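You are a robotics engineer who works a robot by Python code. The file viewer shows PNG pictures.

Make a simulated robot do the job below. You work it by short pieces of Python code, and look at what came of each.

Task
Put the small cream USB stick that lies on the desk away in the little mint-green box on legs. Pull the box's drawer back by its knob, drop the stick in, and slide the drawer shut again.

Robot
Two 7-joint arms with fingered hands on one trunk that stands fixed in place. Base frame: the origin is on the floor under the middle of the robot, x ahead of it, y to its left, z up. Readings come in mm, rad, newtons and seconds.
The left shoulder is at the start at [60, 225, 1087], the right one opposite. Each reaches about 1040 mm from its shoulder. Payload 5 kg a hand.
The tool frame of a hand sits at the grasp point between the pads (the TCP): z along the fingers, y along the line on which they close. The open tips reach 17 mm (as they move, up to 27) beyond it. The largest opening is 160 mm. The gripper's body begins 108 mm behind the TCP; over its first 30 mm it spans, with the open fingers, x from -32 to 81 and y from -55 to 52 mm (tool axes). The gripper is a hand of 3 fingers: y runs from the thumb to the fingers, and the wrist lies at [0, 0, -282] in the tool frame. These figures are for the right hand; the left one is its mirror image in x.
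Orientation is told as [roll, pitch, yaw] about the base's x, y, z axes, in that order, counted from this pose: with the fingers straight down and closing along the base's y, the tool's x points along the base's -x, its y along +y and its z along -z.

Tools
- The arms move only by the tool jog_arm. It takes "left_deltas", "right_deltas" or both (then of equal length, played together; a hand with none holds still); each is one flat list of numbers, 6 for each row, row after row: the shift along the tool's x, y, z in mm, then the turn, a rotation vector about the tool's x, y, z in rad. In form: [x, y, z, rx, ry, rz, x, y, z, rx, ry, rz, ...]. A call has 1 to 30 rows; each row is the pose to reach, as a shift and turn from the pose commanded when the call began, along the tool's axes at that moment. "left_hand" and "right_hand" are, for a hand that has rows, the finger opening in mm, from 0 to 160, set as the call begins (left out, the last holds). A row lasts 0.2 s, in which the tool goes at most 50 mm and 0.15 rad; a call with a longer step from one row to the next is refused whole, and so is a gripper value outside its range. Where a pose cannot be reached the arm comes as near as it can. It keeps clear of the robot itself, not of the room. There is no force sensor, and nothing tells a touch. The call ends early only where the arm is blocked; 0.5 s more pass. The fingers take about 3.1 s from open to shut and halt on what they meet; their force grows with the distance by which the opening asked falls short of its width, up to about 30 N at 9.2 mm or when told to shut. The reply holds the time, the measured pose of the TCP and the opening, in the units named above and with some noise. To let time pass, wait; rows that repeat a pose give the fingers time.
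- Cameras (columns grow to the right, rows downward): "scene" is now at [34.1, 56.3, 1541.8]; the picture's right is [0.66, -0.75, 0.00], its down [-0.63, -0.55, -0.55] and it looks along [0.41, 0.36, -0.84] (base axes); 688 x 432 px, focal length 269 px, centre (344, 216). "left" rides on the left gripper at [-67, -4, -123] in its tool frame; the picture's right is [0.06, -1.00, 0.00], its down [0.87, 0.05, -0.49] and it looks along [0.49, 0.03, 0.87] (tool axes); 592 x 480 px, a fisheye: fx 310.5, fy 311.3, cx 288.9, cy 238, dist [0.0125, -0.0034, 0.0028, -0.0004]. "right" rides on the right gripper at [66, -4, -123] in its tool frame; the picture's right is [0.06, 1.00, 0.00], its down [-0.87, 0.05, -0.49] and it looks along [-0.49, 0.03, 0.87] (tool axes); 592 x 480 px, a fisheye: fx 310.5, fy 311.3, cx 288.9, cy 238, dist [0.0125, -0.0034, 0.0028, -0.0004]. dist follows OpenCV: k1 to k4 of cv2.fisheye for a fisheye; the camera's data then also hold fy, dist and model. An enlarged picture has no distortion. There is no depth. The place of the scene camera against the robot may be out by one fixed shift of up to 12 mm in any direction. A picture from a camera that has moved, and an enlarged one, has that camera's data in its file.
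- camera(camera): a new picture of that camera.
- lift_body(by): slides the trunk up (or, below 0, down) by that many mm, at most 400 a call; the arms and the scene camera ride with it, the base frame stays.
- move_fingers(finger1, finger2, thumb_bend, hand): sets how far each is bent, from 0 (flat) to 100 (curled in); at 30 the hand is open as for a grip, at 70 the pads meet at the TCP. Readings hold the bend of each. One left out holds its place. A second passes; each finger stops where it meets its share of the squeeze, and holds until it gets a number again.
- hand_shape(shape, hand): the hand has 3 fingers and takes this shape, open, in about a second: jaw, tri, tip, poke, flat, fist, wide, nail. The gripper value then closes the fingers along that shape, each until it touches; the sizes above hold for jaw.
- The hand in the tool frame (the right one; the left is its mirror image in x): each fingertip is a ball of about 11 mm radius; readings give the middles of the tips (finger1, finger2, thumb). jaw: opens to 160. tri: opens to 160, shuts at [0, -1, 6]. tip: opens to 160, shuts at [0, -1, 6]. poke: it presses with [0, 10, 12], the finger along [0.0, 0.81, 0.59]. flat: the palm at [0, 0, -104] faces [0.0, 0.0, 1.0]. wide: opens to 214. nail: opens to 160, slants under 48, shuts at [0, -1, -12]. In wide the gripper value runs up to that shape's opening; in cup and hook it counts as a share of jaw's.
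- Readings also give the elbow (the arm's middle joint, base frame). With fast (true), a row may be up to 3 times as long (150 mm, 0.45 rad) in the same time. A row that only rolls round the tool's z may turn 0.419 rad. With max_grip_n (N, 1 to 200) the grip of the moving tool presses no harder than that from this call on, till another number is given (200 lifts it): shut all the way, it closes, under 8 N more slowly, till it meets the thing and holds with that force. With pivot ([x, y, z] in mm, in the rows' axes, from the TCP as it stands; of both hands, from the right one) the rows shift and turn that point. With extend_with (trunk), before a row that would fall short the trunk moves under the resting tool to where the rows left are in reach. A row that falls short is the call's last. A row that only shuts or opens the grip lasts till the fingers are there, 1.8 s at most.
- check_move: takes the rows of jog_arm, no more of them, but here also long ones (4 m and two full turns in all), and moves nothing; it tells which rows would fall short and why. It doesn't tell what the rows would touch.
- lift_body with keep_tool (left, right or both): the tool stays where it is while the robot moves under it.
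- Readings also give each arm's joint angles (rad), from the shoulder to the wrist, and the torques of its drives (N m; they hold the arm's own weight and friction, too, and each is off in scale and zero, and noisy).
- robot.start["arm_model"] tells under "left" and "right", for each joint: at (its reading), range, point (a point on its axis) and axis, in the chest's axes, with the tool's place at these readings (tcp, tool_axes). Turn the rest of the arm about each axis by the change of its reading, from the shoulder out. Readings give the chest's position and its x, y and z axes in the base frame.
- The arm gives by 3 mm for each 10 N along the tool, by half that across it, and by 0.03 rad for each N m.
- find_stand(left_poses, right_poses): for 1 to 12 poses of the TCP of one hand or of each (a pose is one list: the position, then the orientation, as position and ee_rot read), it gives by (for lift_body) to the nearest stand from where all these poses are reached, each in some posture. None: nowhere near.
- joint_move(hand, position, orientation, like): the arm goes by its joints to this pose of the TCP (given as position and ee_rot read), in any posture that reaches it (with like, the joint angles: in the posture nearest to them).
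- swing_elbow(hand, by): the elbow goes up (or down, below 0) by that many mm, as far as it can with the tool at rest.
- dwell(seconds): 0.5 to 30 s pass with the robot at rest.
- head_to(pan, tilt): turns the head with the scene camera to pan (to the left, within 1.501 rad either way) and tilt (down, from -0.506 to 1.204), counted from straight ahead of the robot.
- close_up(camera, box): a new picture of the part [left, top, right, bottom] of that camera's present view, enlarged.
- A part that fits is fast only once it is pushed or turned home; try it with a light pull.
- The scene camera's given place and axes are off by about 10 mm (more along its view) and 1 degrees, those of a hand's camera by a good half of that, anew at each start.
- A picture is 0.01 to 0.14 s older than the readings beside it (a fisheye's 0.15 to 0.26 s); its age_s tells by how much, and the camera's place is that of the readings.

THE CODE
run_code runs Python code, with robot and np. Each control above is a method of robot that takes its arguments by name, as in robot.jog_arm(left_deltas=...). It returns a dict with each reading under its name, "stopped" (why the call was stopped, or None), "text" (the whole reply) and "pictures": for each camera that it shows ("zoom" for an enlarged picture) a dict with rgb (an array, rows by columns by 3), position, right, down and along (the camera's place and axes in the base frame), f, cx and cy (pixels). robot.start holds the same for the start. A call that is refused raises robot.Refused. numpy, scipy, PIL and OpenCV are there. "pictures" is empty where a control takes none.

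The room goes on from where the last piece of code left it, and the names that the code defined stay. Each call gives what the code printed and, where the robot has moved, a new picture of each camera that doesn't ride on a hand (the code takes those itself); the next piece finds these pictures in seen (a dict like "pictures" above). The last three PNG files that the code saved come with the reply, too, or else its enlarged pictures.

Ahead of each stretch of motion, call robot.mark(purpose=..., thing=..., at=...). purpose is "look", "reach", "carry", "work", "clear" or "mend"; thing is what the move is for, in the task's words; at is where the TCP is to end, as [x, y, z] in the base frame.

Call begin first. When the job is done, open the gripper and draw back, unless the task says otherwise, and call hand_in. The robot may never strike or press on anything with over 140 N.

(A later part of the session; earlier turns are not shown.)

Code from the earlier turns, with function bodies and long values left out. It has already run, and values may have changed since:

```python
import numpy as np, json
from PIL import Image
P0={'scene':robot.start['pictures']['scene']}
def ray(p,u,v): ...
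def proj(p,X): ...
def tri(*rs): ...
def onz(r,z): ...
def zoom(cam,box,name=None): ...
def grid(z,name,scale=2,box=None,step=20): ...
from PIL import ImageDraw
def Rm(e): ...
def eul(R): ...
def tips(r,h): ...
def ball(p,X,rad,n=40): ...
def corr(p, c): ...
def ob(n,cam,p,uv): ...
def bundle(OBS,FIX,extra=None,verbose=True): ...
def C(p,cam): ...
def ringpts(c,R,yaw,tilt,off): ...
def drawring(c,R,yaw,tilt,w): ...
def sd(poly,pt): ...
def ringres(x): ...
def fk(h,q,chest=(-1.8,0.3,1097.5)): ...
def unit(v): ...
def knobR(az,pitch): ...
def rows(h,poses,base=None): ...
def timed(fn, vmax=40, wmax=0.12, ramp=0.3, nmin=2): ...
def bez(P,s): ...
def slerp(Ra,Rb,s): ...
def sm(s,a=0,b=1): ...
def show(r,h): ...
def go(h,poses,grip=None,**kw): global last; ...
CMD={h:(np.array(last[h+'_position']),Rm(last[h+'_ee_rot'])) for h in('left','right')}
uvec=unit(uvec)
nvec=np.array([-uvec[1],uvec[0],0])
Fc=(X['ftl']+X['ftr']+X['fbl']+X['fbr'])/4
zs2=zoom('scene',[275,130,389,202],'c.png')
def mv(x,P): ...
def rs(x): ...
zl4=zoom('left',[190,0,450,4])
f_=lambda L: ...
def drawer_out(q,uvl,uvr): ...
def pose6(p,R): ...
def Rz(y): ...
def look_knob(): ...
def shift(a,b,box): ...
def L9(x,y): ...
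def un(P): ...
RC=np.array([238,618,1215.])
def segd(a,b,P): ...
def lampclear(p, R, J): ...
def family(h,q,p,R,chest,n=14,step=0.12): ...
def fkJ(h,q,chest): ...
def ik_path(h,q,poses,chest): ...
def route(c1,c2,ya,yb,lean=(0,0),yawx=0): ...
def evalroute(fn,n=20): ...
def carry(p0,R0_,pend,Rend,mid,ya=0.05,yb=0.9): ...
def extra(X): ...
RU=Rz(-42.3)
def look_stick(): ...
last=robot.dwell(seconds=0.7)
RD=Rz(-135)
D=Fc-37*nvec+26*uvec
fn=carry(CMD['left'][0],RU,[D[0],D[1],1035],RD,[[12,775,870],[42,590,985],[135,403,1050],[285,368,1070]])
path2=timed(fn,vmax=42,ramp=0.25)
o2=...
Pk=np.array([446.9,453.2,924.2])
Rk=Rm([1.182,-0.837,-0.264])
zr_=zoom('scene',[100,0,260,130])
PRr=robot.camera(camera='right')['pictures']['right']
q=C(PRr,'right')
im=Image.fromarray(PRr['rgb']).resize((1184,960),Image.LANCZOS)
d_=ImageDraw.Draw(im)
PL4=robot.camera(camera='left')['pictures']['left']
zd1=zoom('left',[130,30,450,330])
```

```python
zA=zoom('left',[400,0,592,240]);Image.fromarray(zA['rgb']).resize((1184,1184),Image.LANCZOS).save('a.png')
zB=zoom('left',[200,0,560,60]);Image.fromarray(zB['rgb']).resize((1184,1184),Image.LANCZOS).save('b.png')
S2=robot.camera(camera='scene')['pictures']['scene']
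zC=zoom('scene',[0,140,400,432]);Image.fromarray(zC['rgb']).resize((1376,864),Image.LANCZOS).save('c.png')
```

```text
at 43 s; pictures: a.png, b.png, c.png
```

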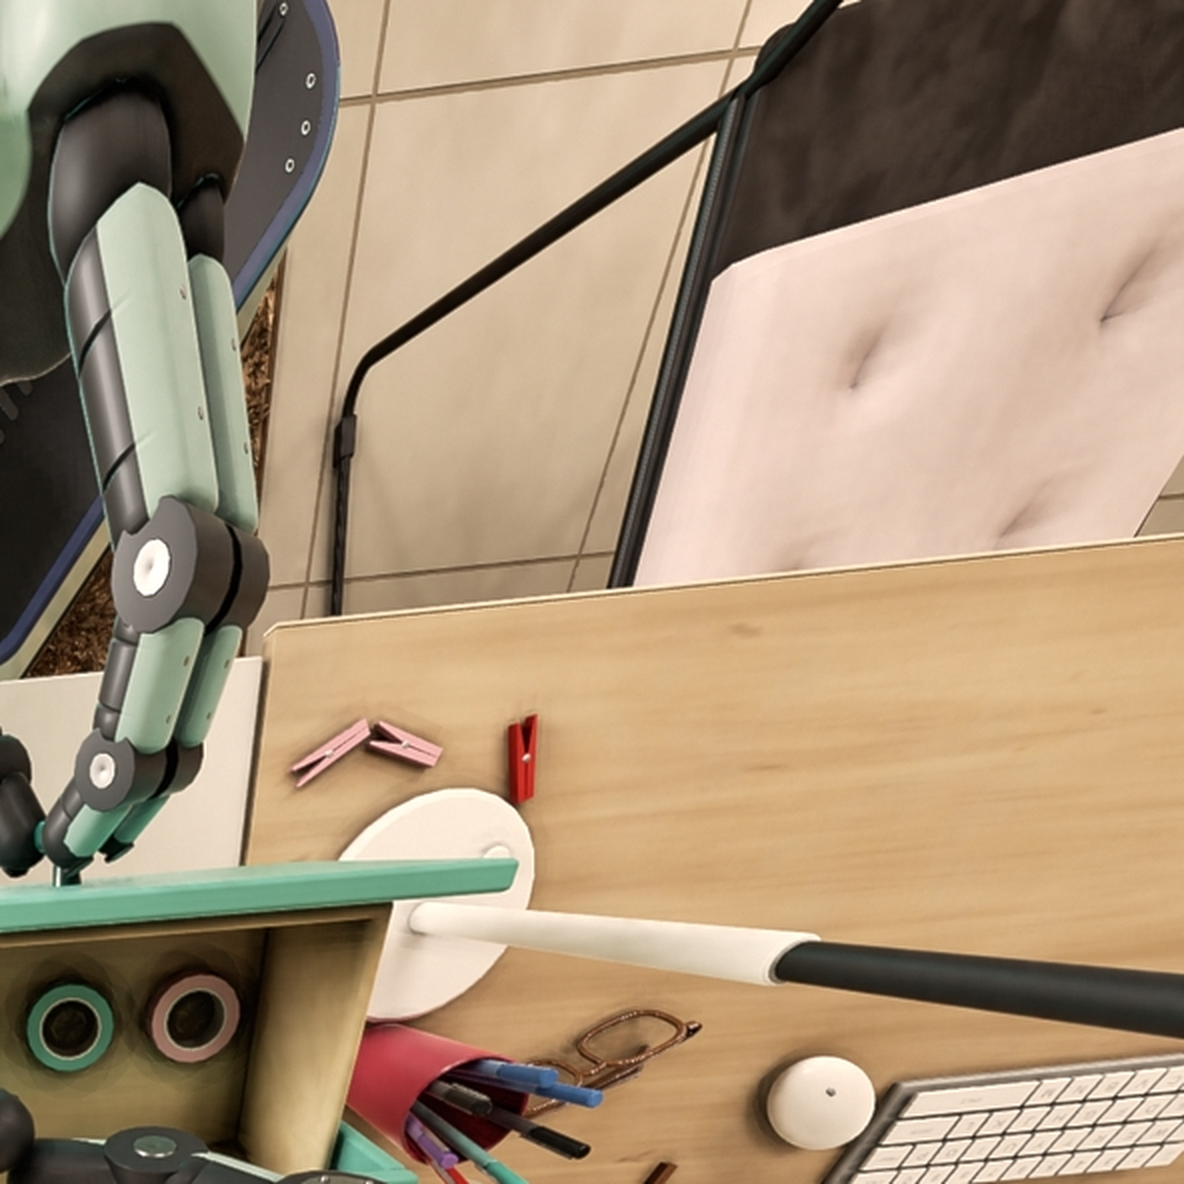

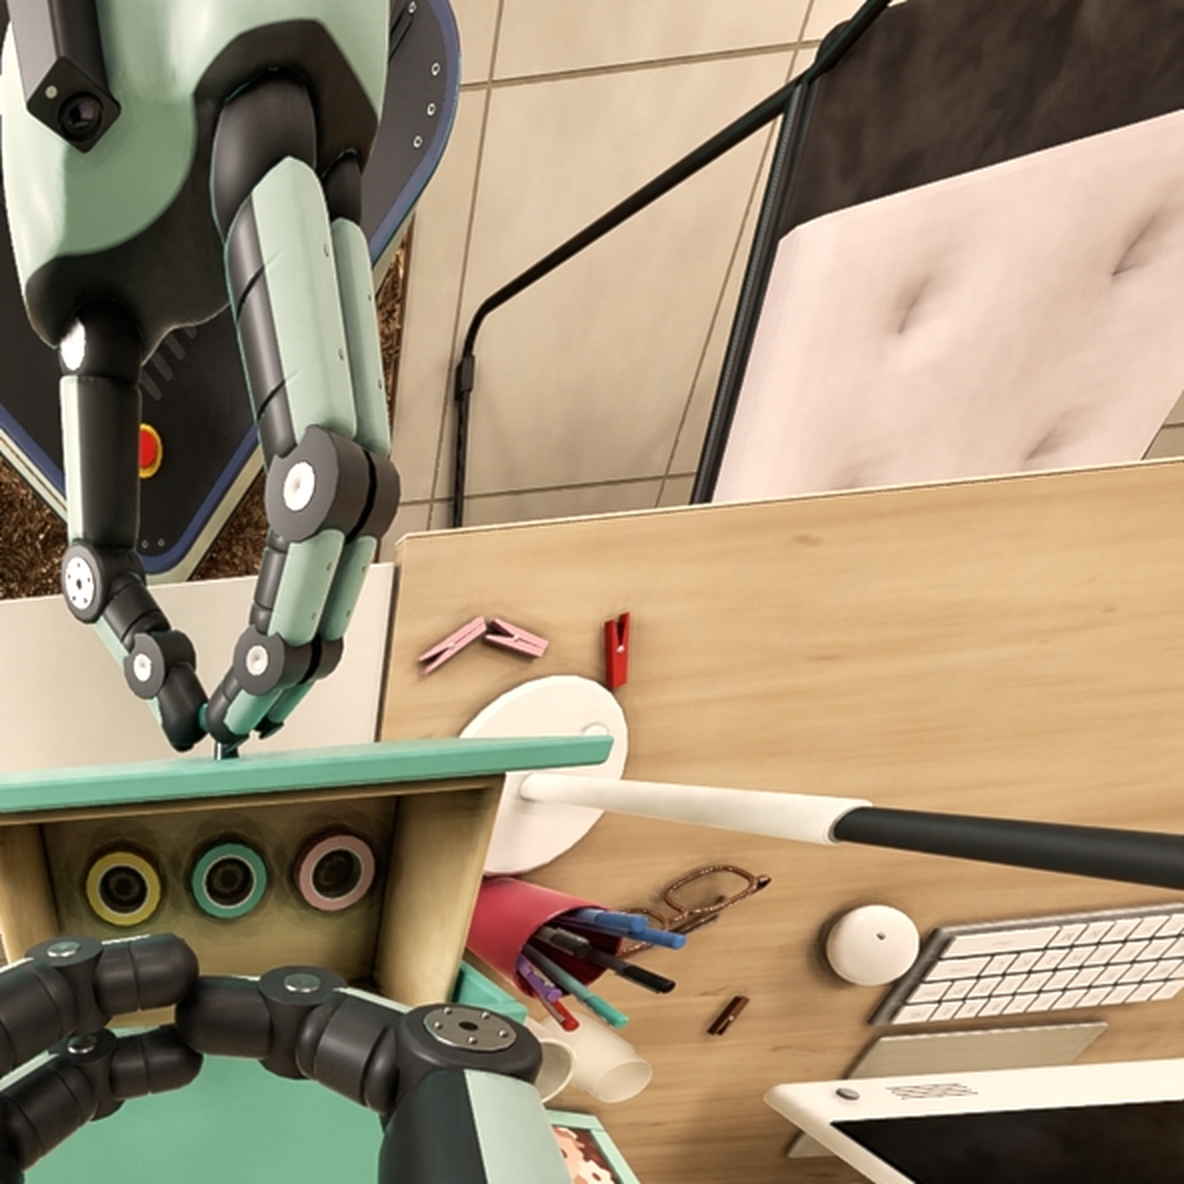

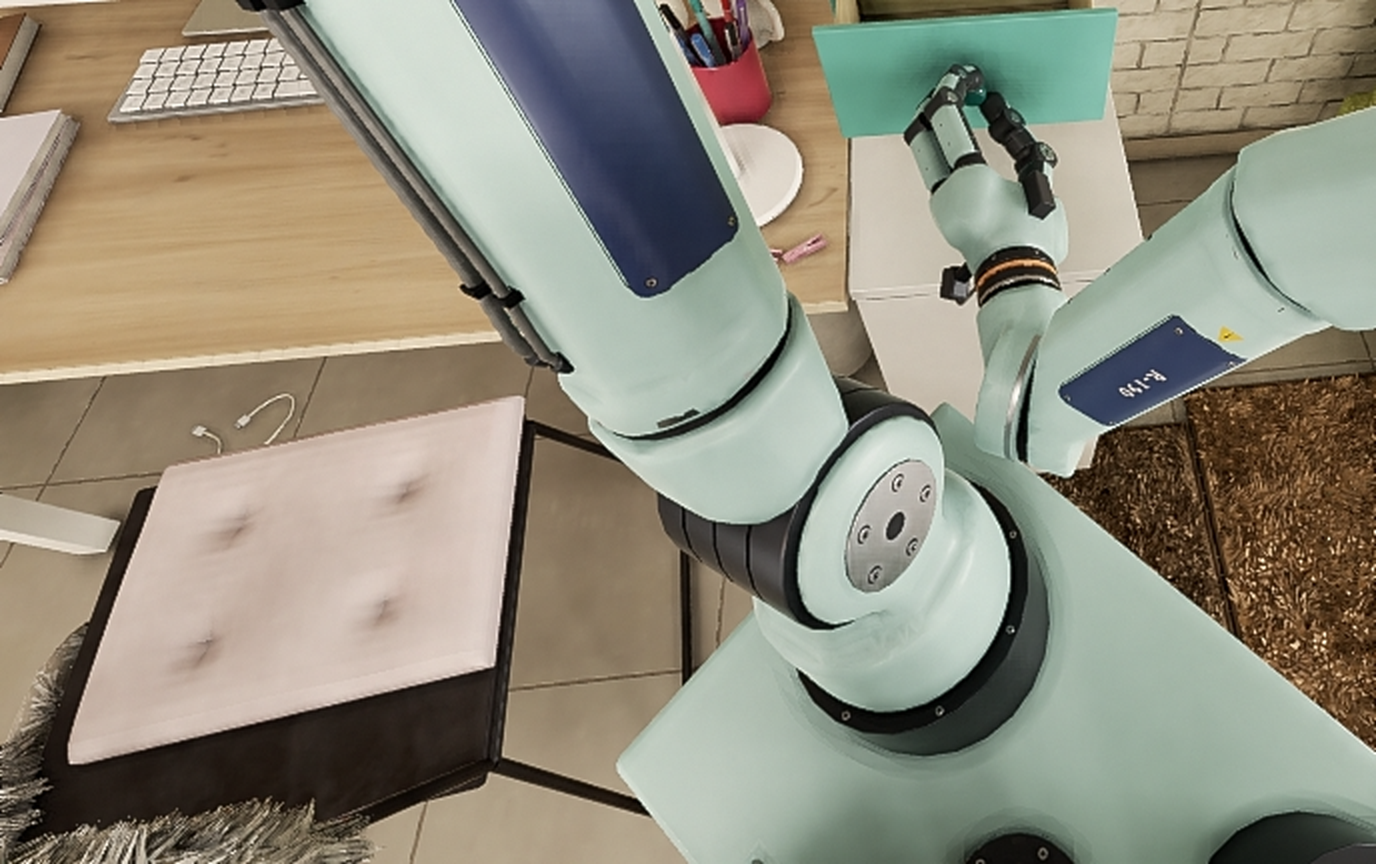

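```python
zD=zoom('right',[60,0,530,10]);Image.fromarray(zD['rgb']).resize((1184,1184),Image.LANCZOS).save('a.png')
zE=zoom('right',[440,0,592,150]);Image.fromarray(zE['rgb']).resize((1184,1184),Image.LANCZOS).save('b.png')
zF=zoom('left',[100,0,500,10]);im=Image.fromarray(zF['rgb']).resize((1184,1184),Image.LANCZOS);d_=ImageDraw.Draw(im);q=C(zF,'left')
for z,col in((748,'red'),(0,'blue')):
    for p,R in path2:
        u,v=proj(q,[p[0],p[1],z])*2;d_.ellipse([u-2,v-2,u+2,v+2],fill=col)
im.save('c.png')
print(proj(C(zA,'left'),[13,818,750])*2)
```

```text
[898. 854.]
at 43 s; pictures: a.png, b.png, c.png
```

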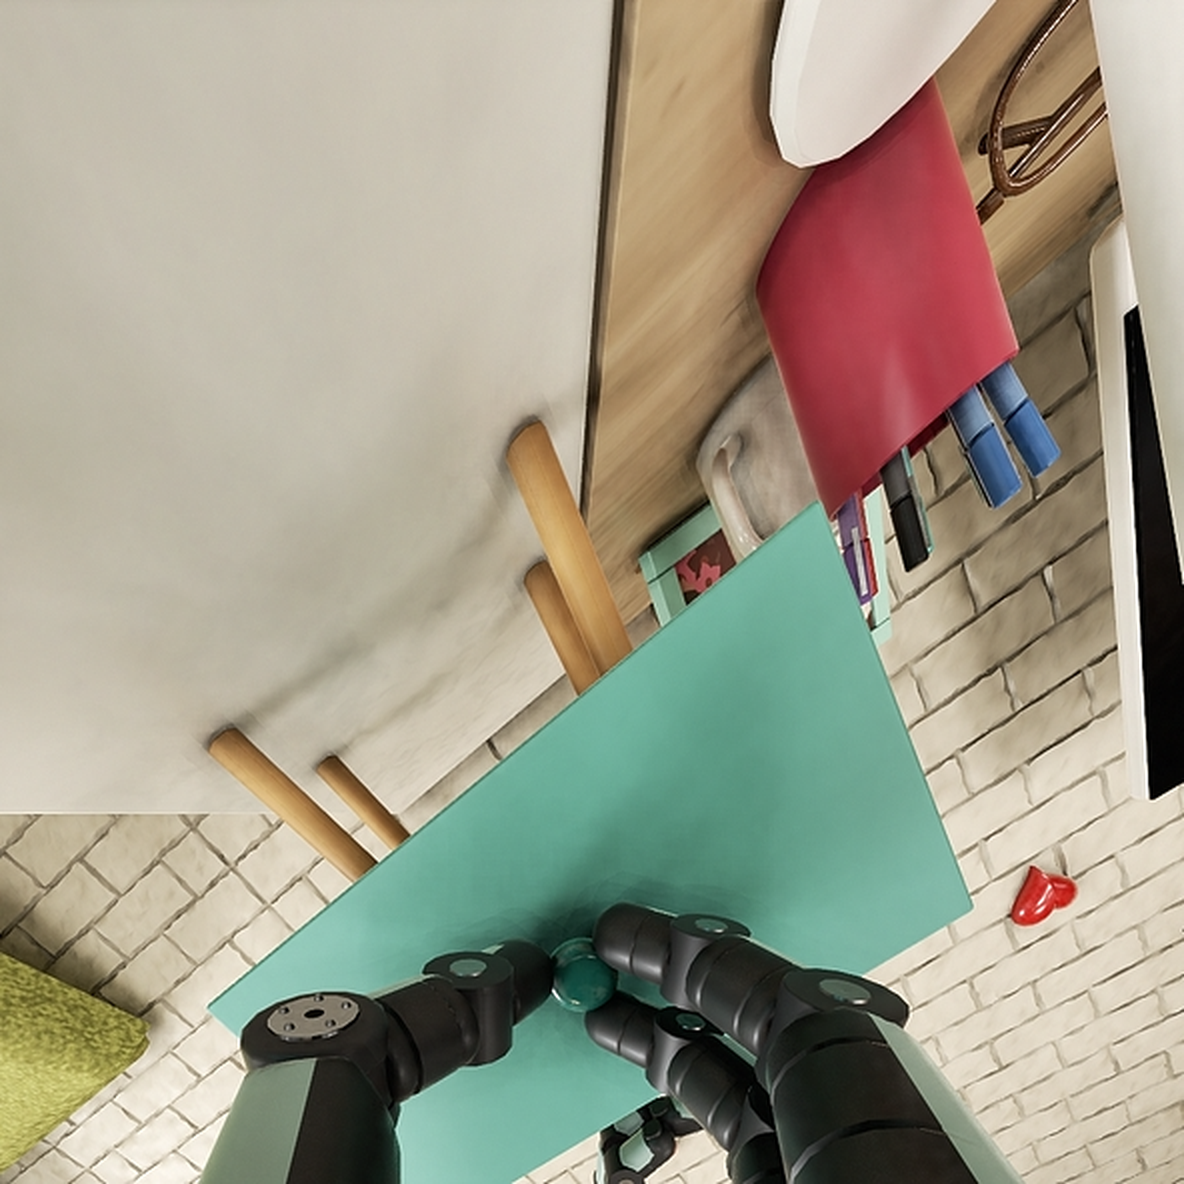

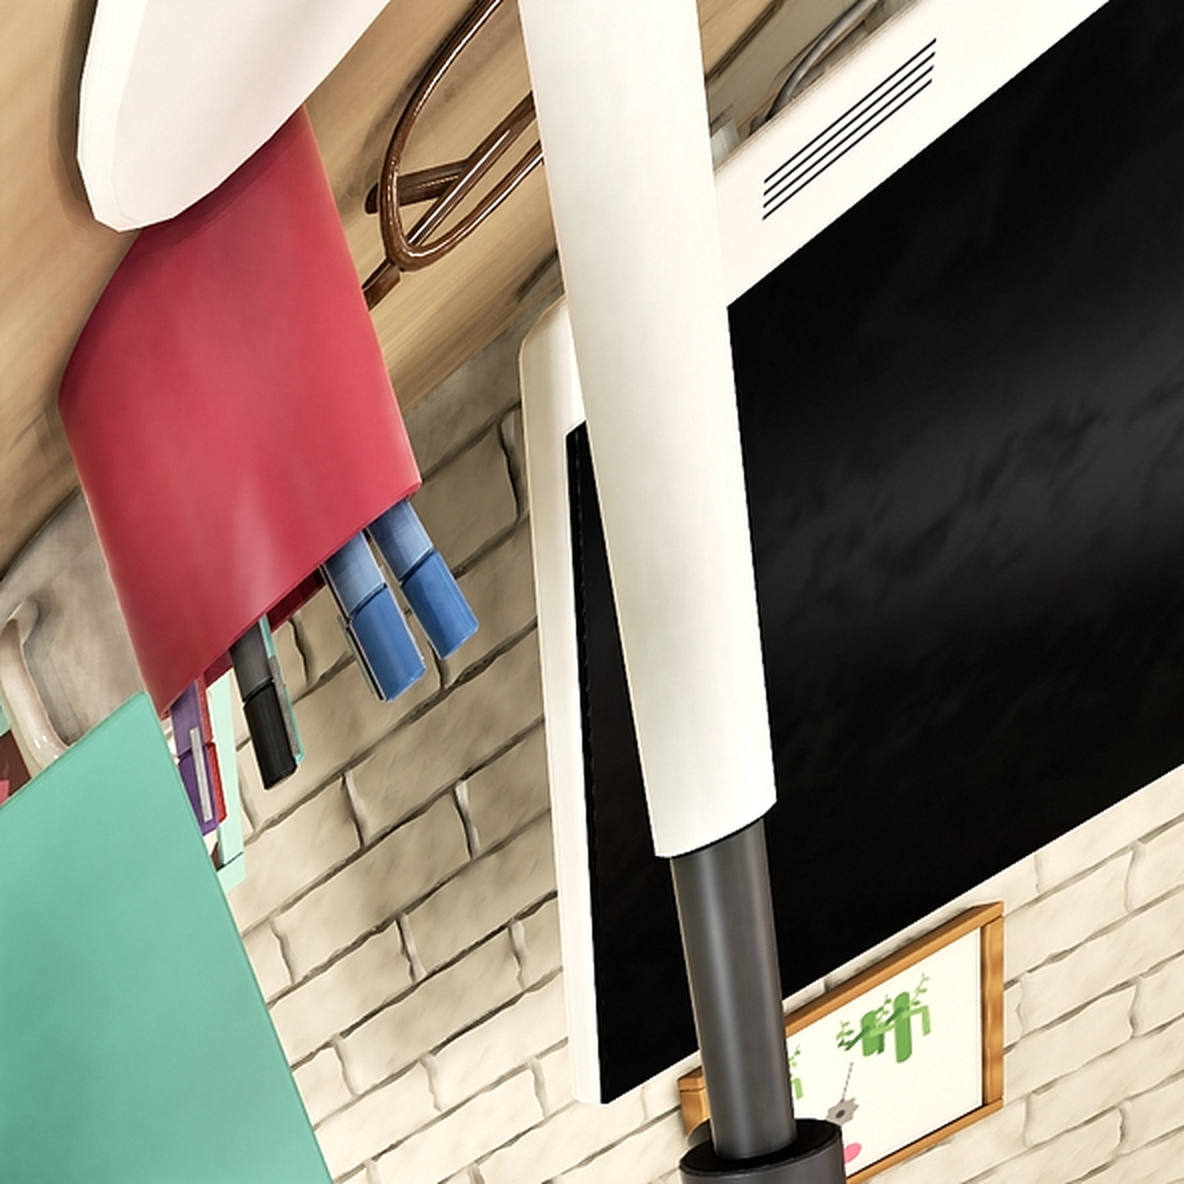

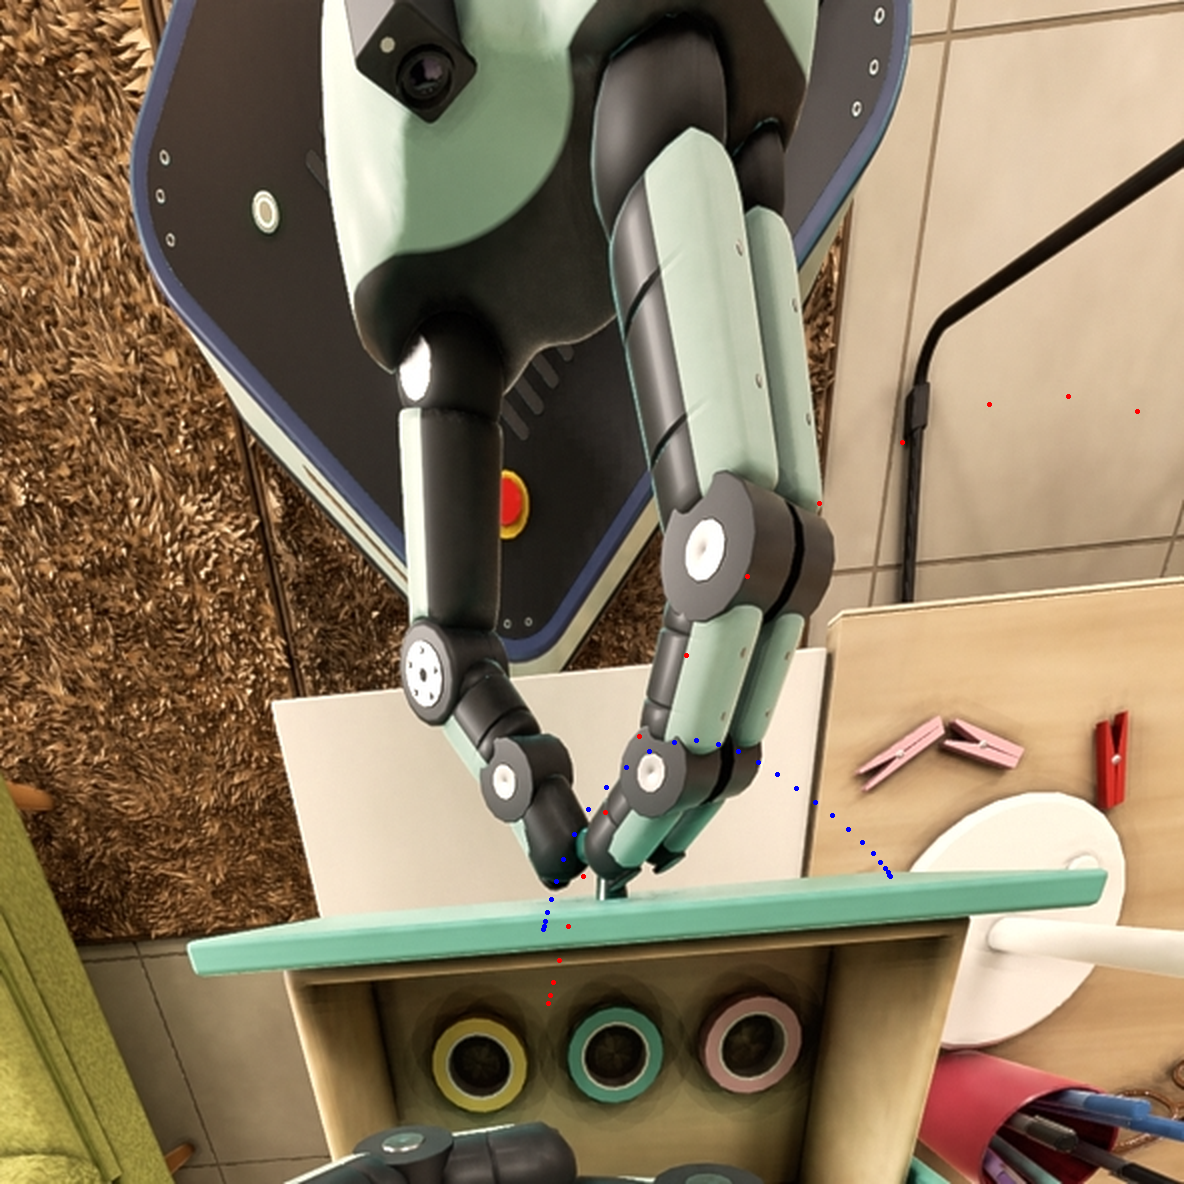

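```python
z_=zoom('scene',[240,225,420,330]);Image.fromarray(z_['rgb']).resize((1376,864),Image.LANCZOS).save('a.png')
z_=zoom('scene',[130,250,290,432]);Image.fromarray(z_['rgb']).resize((1376,864),Image.LANCZOS).save('b.png')
z_=zoom('left',[250,0,480,4]);Image.fromarray(z_['rgb']).resize((1184,1184),Image.LANCZOS).save('c.png')
```

```text
at 43 s; pictures: a.png, b.png, c.png
```

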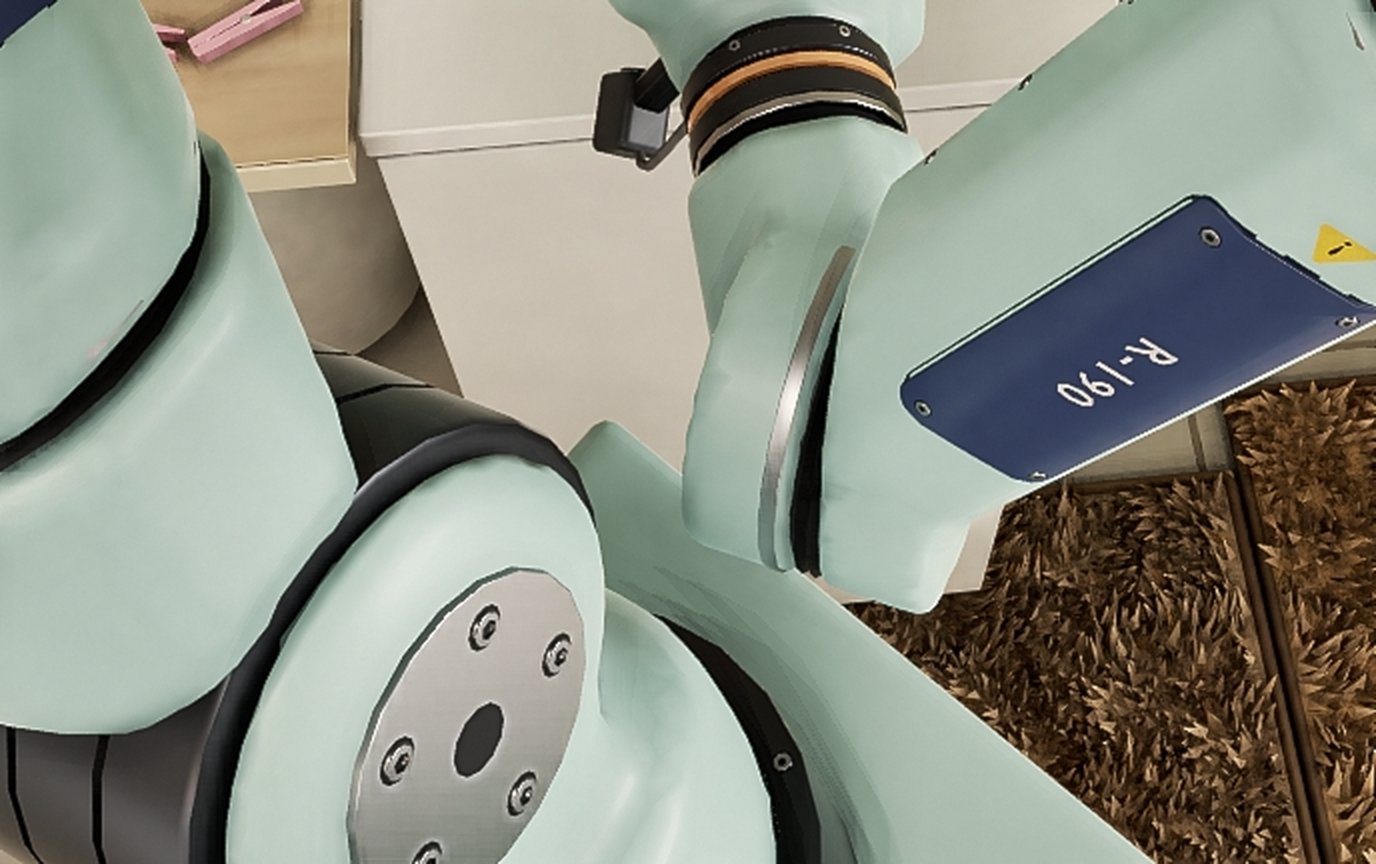

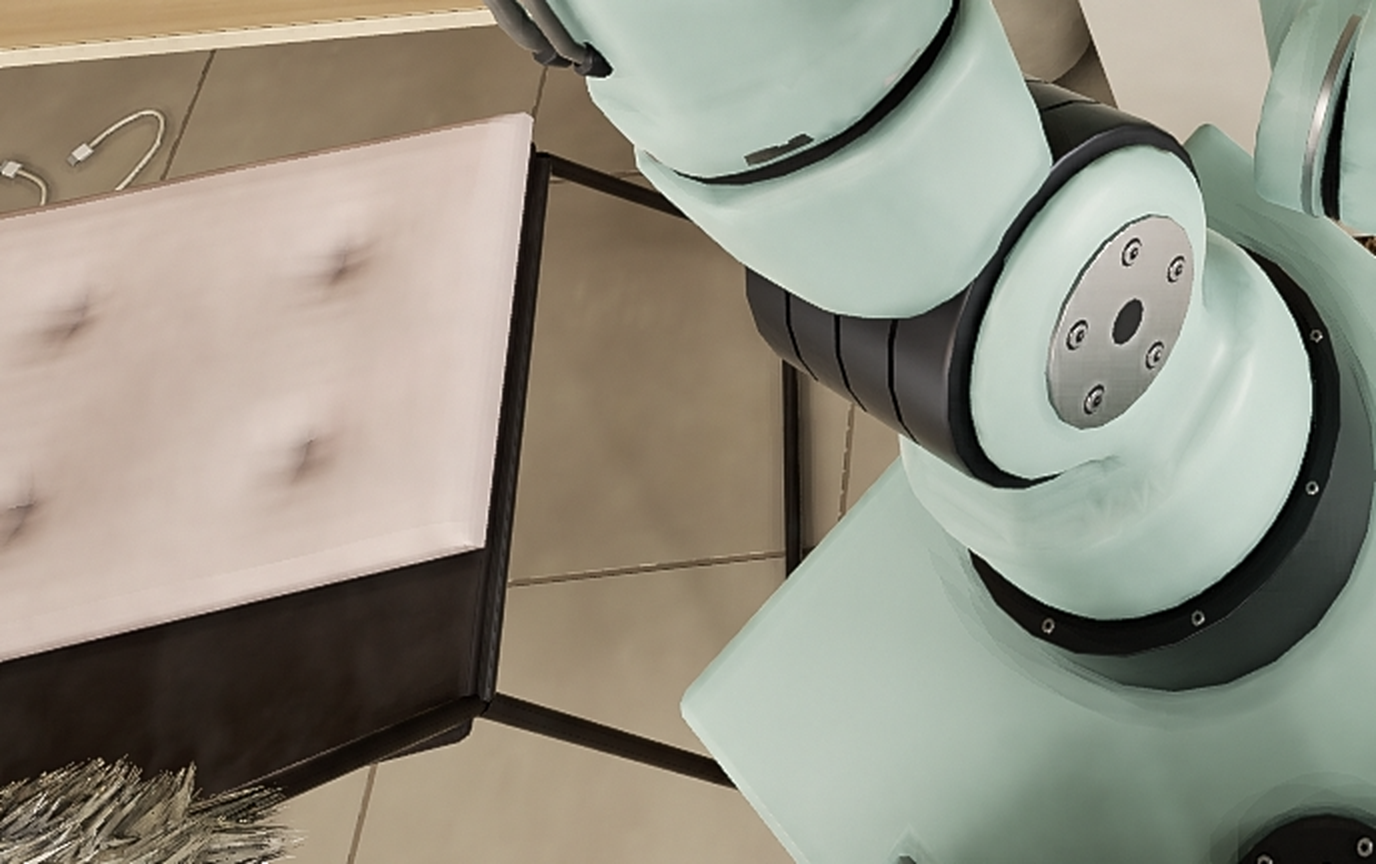

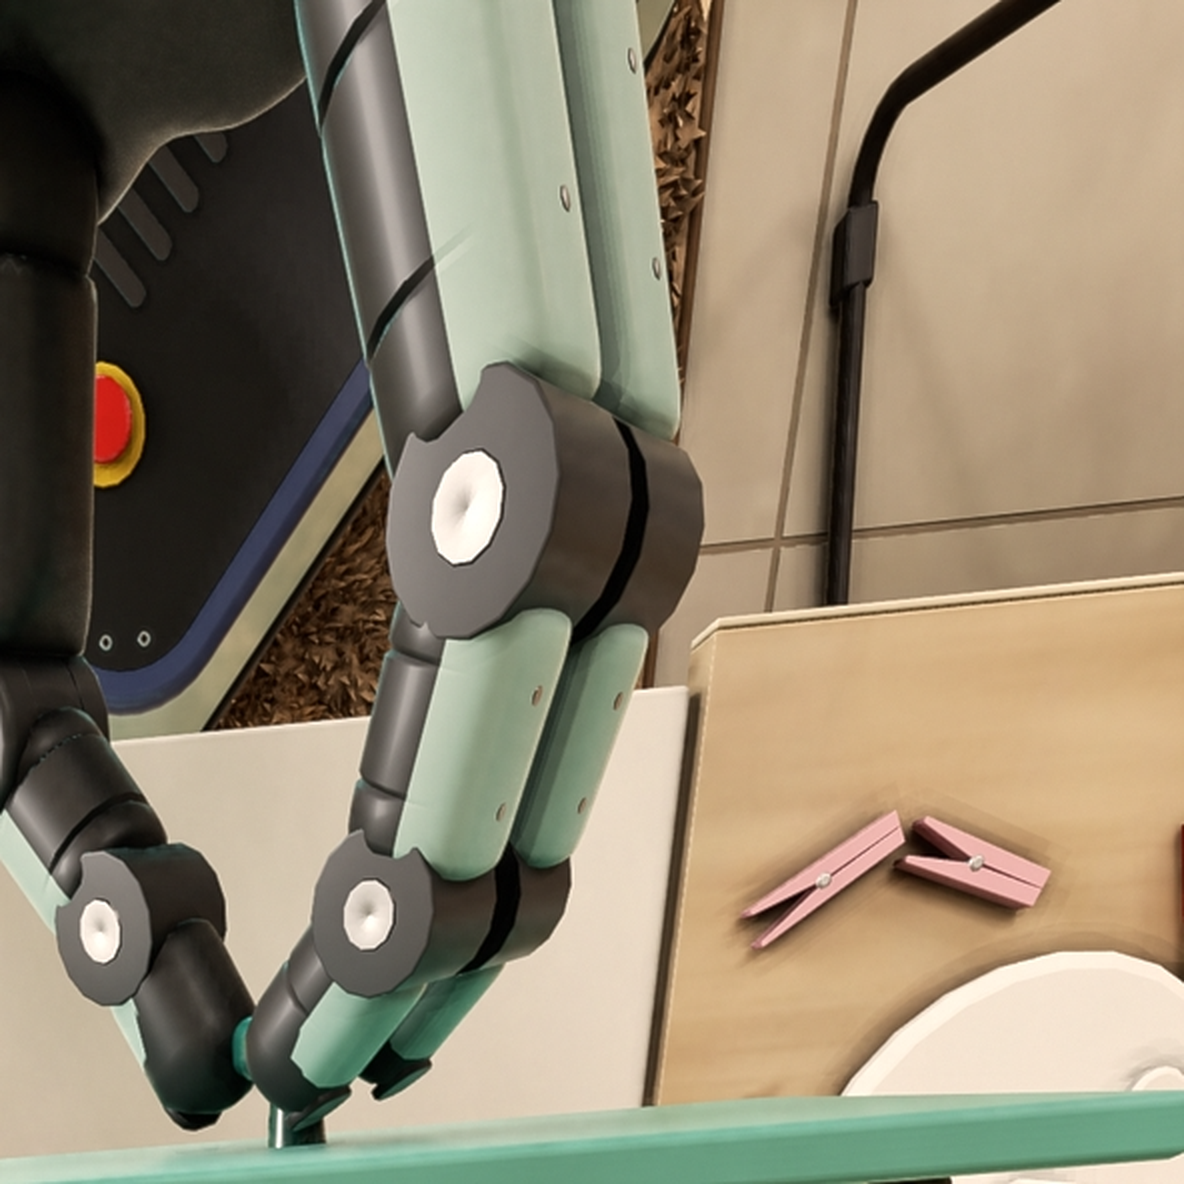

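```python
ss=np.linspace(0,1,400);sl=ss[np.argmin([np.linalg.norm(fn(s)[0]-[135,403,1050]) for s in ss])]
back=timed(lambda s:fn(1+(sl-1)*s),vmax=42,ramp=0.3)
robot.mark(purpose='mend',thing='the cream USB stick, lost on the carry: look for it on the floor',at=[float(v) for v in back[-1][0]])
print(len(back),np.degrees(eul(back[-1][1])))
go('left',back+[back[-1]],grip=34)
PL5=robot.camera(camera='left')['pictures']['left'];Image.fromarray(PL5['rgb']).resize((1184,960),Image.LANCZOS).save('a.png')
zG=zoom('left',[130,0,450,200]);Image.fromarray(zG['rgb']).resize((1184,1184),Image.LANCZOS).save('b.png')
```

```text
12 [   0.     0.  -110.6]
left t 45.6 stopped None pos [134.7, 402.0, 1050.4] rot [0.005, 0.001, -1.928] gap 33.4 tips [[-15.0, 26.8, -12.5], [14.2, 26.3, -10.8], [0.1, -28.8, -13.5]] bend [67.0, 66.0, 52.0]
  q [0.304, -0.805, -0.084, 2.288, -0.967, 1.845, -1.316] tau [2.07, 4.04, 4.43, -9.02, 0.16, -0.02, -0.06] elbow [-191.3, 259.7, 1300.7] chest [0.6, 0.1, 997.2]
  cmd [ 135.6  402.6 1050.2] err(tool) [-0.9 -0.6 -0.2] fk [ 135.2  402.  1039.4]
at 46 s; pictures: scene, a.png, b.png
```

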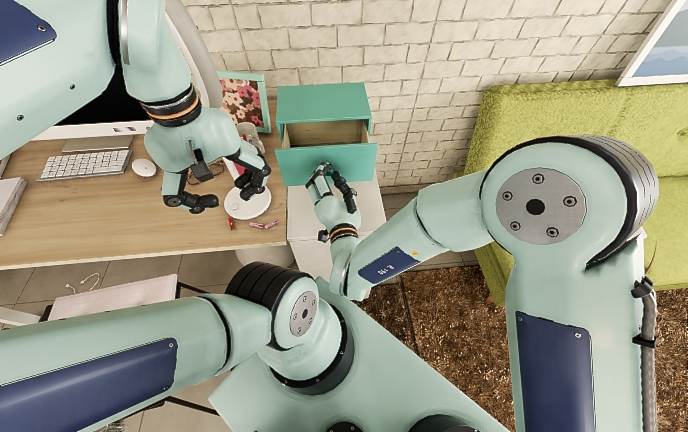

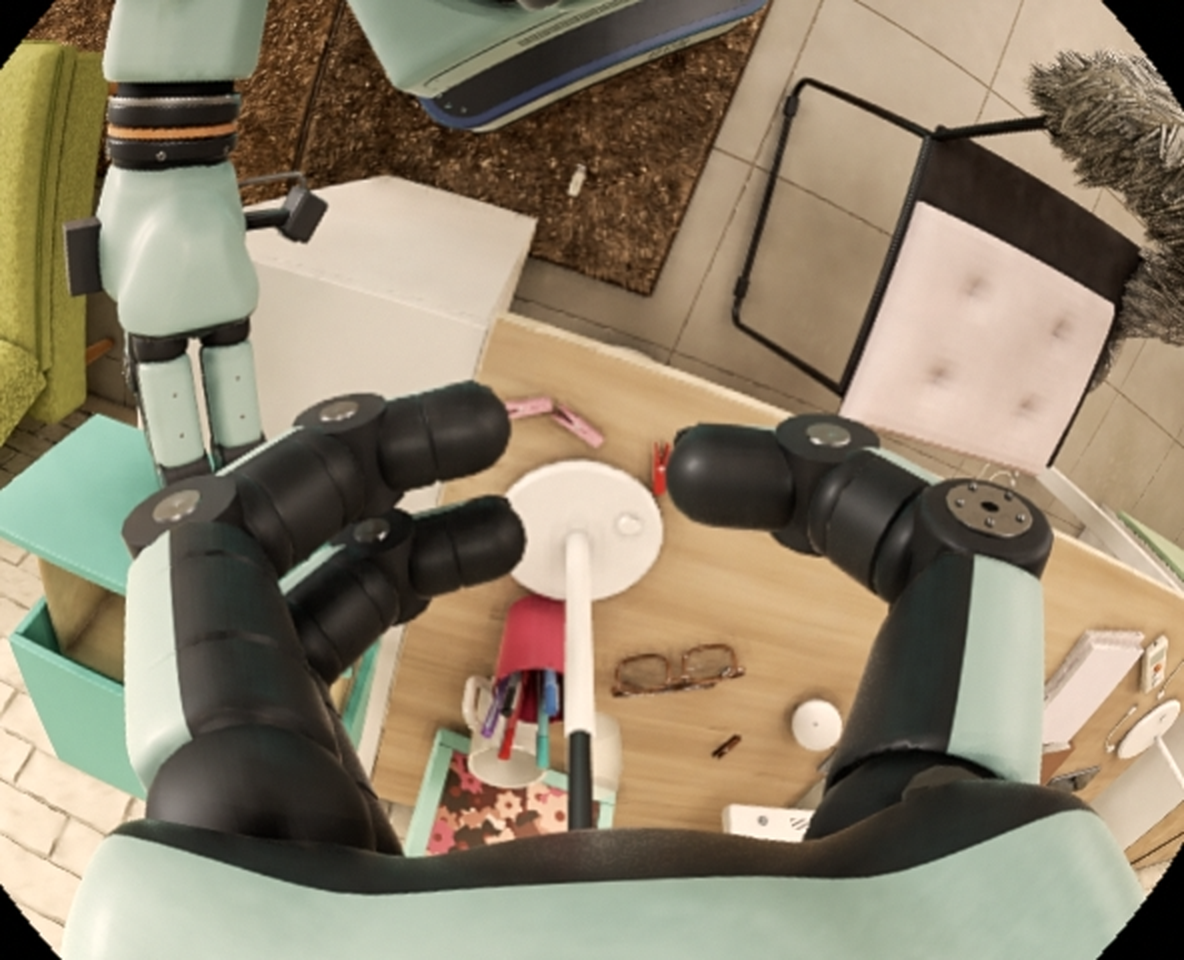

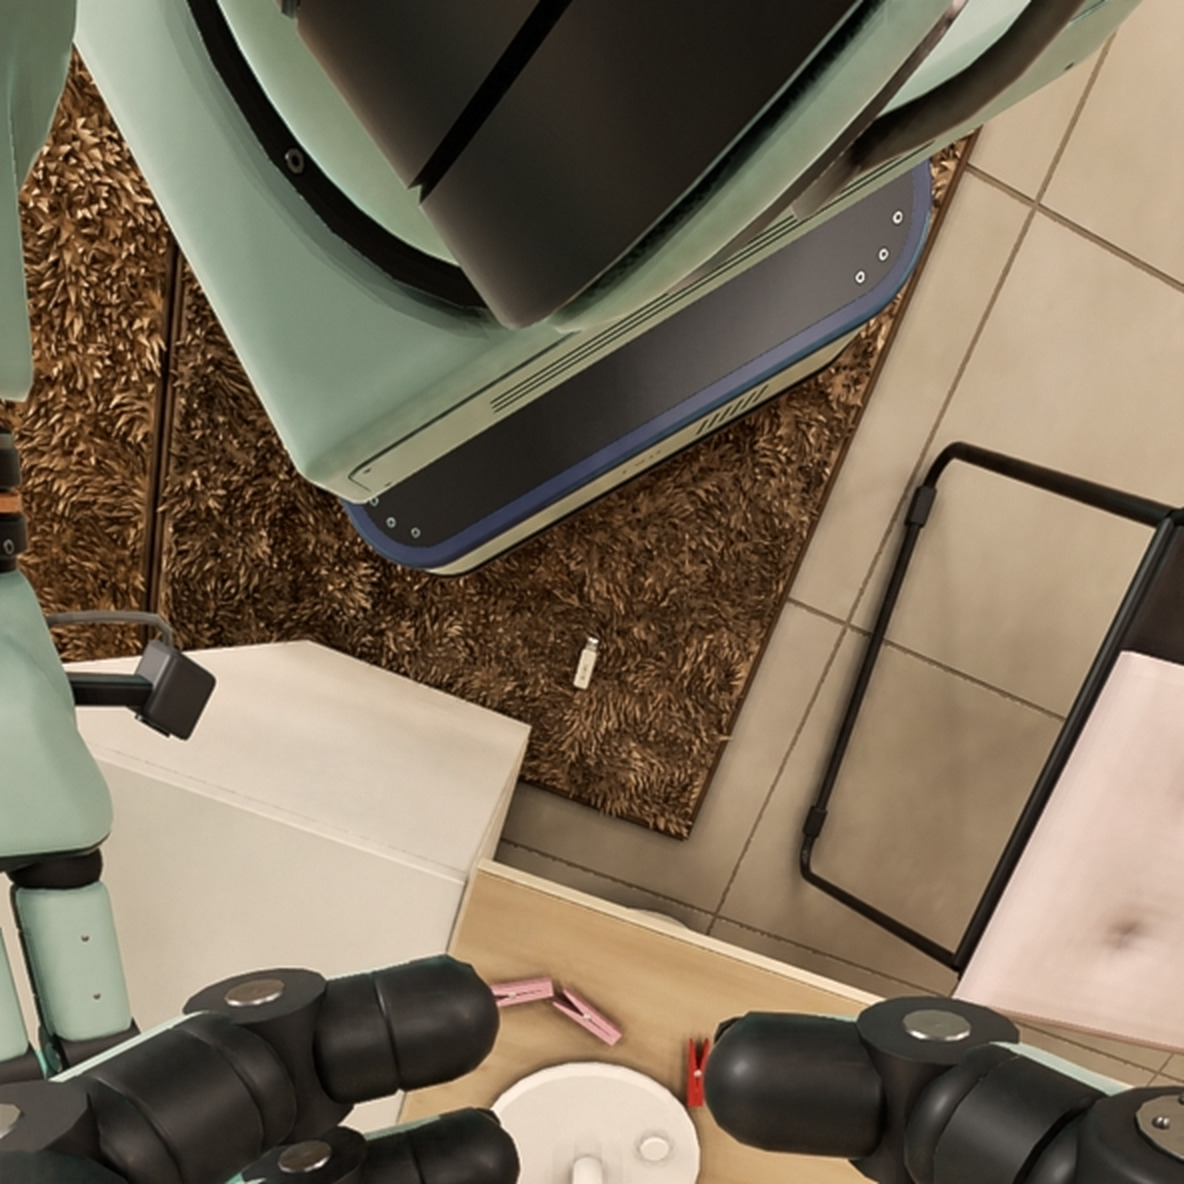

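```python
q=C(zG,'left');print(q['position'])
def Gp(x,y,z): return onz(ray(q,x/2,y/2),z)
for k,a in {'stick end':(581,687,25),'stick plug':(594,639,25),'cab foot left':(530,725,10),'cab foot right':(306,641,10),'cab top left':(463,882,730),'desk corner':(485,862,746),'desk edge':(880,1003,746),
 'rug corner':(687,838,10),'rug edge':(790,600,10),'base corner':(430,568,260),'base side':(880,310,260),'base low':(450,577,60),'base low2':(820,365,60),'chest corner':(310,478,835),
 'chair runner a':(950,452,10),'chair runner b':(806,872,10),'seat front':(960,966,440),'seat back':(1172,517,440),'cushion c':(955,998,480),'cushion b':(1120,652,480)}.items():
    P_=Gp(*a);print(k,P_,un(P_)[:2])
zH=zoom('left',[268,68,308,112],'a.png')
qs=C(S2,'scene')
for k,a in {'chest fl':(318,277,835),'chest bl':(209,399,835),'chest f':(470,405,835)}.items(): print(k,onz(ray(qs,a[0],a[1]),a[2]))
print('chest fl',tri(ray(qs,318,277),ray(q,308/2,478/2)))
print('seat front corner',tri(ray(C(zC,'scene'),530,428),ray(q,960/2,966/2)),'seat back',tri(ray(C(zC,'scene'),495,765),ray(q,1172/2,517/2)))
```

```text
[ 110.3  337.7 1186.2]
stick end [148.6 394.4  25. ] [-171.7 -274.3]
stick plug [111.3 352.   25. ] [-168.9 -330.7]
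cab foot left [229.5 408.5  10. ] [-123.6 -207.8]
cab foot right [444.5 203.3  10. ] [ 173.7 -204.9]
cab top left [227.  422.4 730. ] [-135.1 -199.6]
desk corner [206.9 414.8 746. ] [-144.2 -219. ]
desk edge [ 35.2 582.6 746. ] [-384.2 -218.5]
rug corner [ 93.  631.7  10. ] [-377.1 -143.1]
rug edge [-127.1  413.8   10. ] [-382.8 -452.7]
base corner [230.  229.2 260. ] [   1.8 -336. ]
base side [-210.6  225.4  260. ] [-311.3 -645.9]
base low [238.9 223.3  60. ] [  12.3 -334. ]
base low2 [-211.   217.8   60. ] [-306.2 -651.7]
chest corner [180.6 256.  835. ] [ -52.3 -351.2]
chair runner a [-339.1  348.9   10. ] [-489.5 -647.1]
chair runner b [-45.7 747.2  10. ] [-557.  -156.9]
seat front [-97.2 746.5 440. ] [-593.5 -193.4]
seat back [-318.2  453.   440. ] [-547.2 -557.8]
cushion c [-75.1 754.4 480. ] [-583.2 -172.3]
cushion b [-250.9  520.2  480. ] [-545.8 -462.7]
chest fl [176.5 247.2 835. ]
chest bl [-125.3  243.5  835. ]
chest f [ 174.  -133.5  835. ]
chest fl (array([182.2, 252.2, 819.1]), [2.1, 2.1])
seat front corner (array([ 130.7,  102.4, 1566.1]), [89.2, 89.2]) seat back (array([ 287.5,  211.9, 1741.9]), [132.4, 132.4])
at 46 s; pictures: a.png
```

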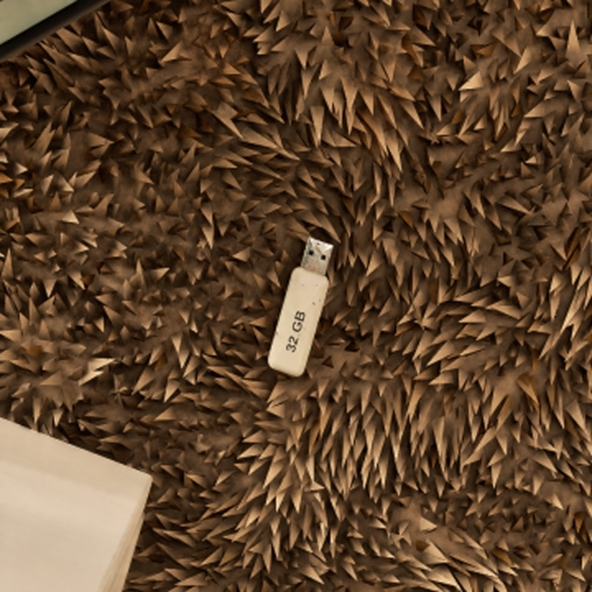

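```python
L0=C(P0['left'],'left');L5=C(PL5,'left');ZA=C(zA,'left');ZC=C(zC,'scene')
def t_(nm,*a):
    P_,e=tri(*[ray(p,u/2,v/2) for p,u,v in a]);print(nm,P_,un(P_)[:2],e);return P_
t_('seat back corner',(L0,637,472),(L5,935,133),(ZA,745,88),(ZC,495,765))
t_('cushion back corner',(L0,597,452),(L5,919,202),(ZA,722,272),(ZC,493,667))
t_('seat front corner',(L5,843,395),(ZC,530,428))
t_('runner back',(L0,660,388),(L5,803,80),(ZA,365,365))
t_('back post at fur',(L0,653,553),(L5,1045,124))
t_('fur near top',(L0,690,550),(L5,1040,60))
t_('fur front edge',(L0,625,565),(L5,1050,150))
print('bin rim',[un(Gp(650,913,z)) for z in(250,330)])
qH=C(zH,'left')
for z in(10,20,30):
    e=onz(ray(qH,285,373),z);pl=onz(ray(qH,322,240),z);print(z,e,pl,np.linalg.norm(e-pl),np.degrees(np.arctan2(*(pl-e)[1::-1])))
for yaw in(-131,49):
    print(yaw,robot.find_stand(left_poses=[pose6([134,378,15],Rz(yaw))])['text'])
print(robot.find_stand(left_poses=[pose6([134,378,15],Rz(-131))],right_poses=[pose6(*CMD['right'])])['text'])
zI=zoom('left',[380,0,592,200]);Image.fromarray(zI['rgb']).resize((1184,1184),Image.LANCZOS).save('a.png')
```

```text
seat back corner [-319.9  462.4  437.9] [-554.9 -552.3] [10.0, 12.6, 1.5, 4.4]
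cushion back corner [-264.3  536.   455.2] [-566.4 -460.8] [7.3, 8.9, 2.3, 3.1]
seat front corner [-87.3 729.  477. ] [-574.1 -199. ] [0.9, 0.9]
runner back [-326.5  361.2   31.1] [-489.1 -629.5] [22.2, 16.8, 10.3]
back post at fur [-404.1  455.5  569.8] [-610.5 -615.9] [2.4, 2.4]
fur near top [-414.9  386.4  566.6] [-570. -673.] [10.6, 10.6]
fur front edge [-472.5  503.   497.7] [-692.6 -629.6] [5.0, 5.0]
bin rim [array([-326. ,  -89.2,  250. ]), array([-311.8, -110.8,  330. ])]
10 [150.5 395.2  10. ] [111.3 351.3  10. ] 58.87466893558988 -131.7641329980163
20 [150.1 394.7  20. ] [111.3 351.2  20. ] 58.374133325852235 -131.76413299801627
30 [149.8 394.2  30. ] [111.2 351.   30. ] 57.87359771611458 -131.76413299801627
-131 by: -200.0
49 by: -200.0
by: -200.0
at 46 s; pictures: scene, a.png
```

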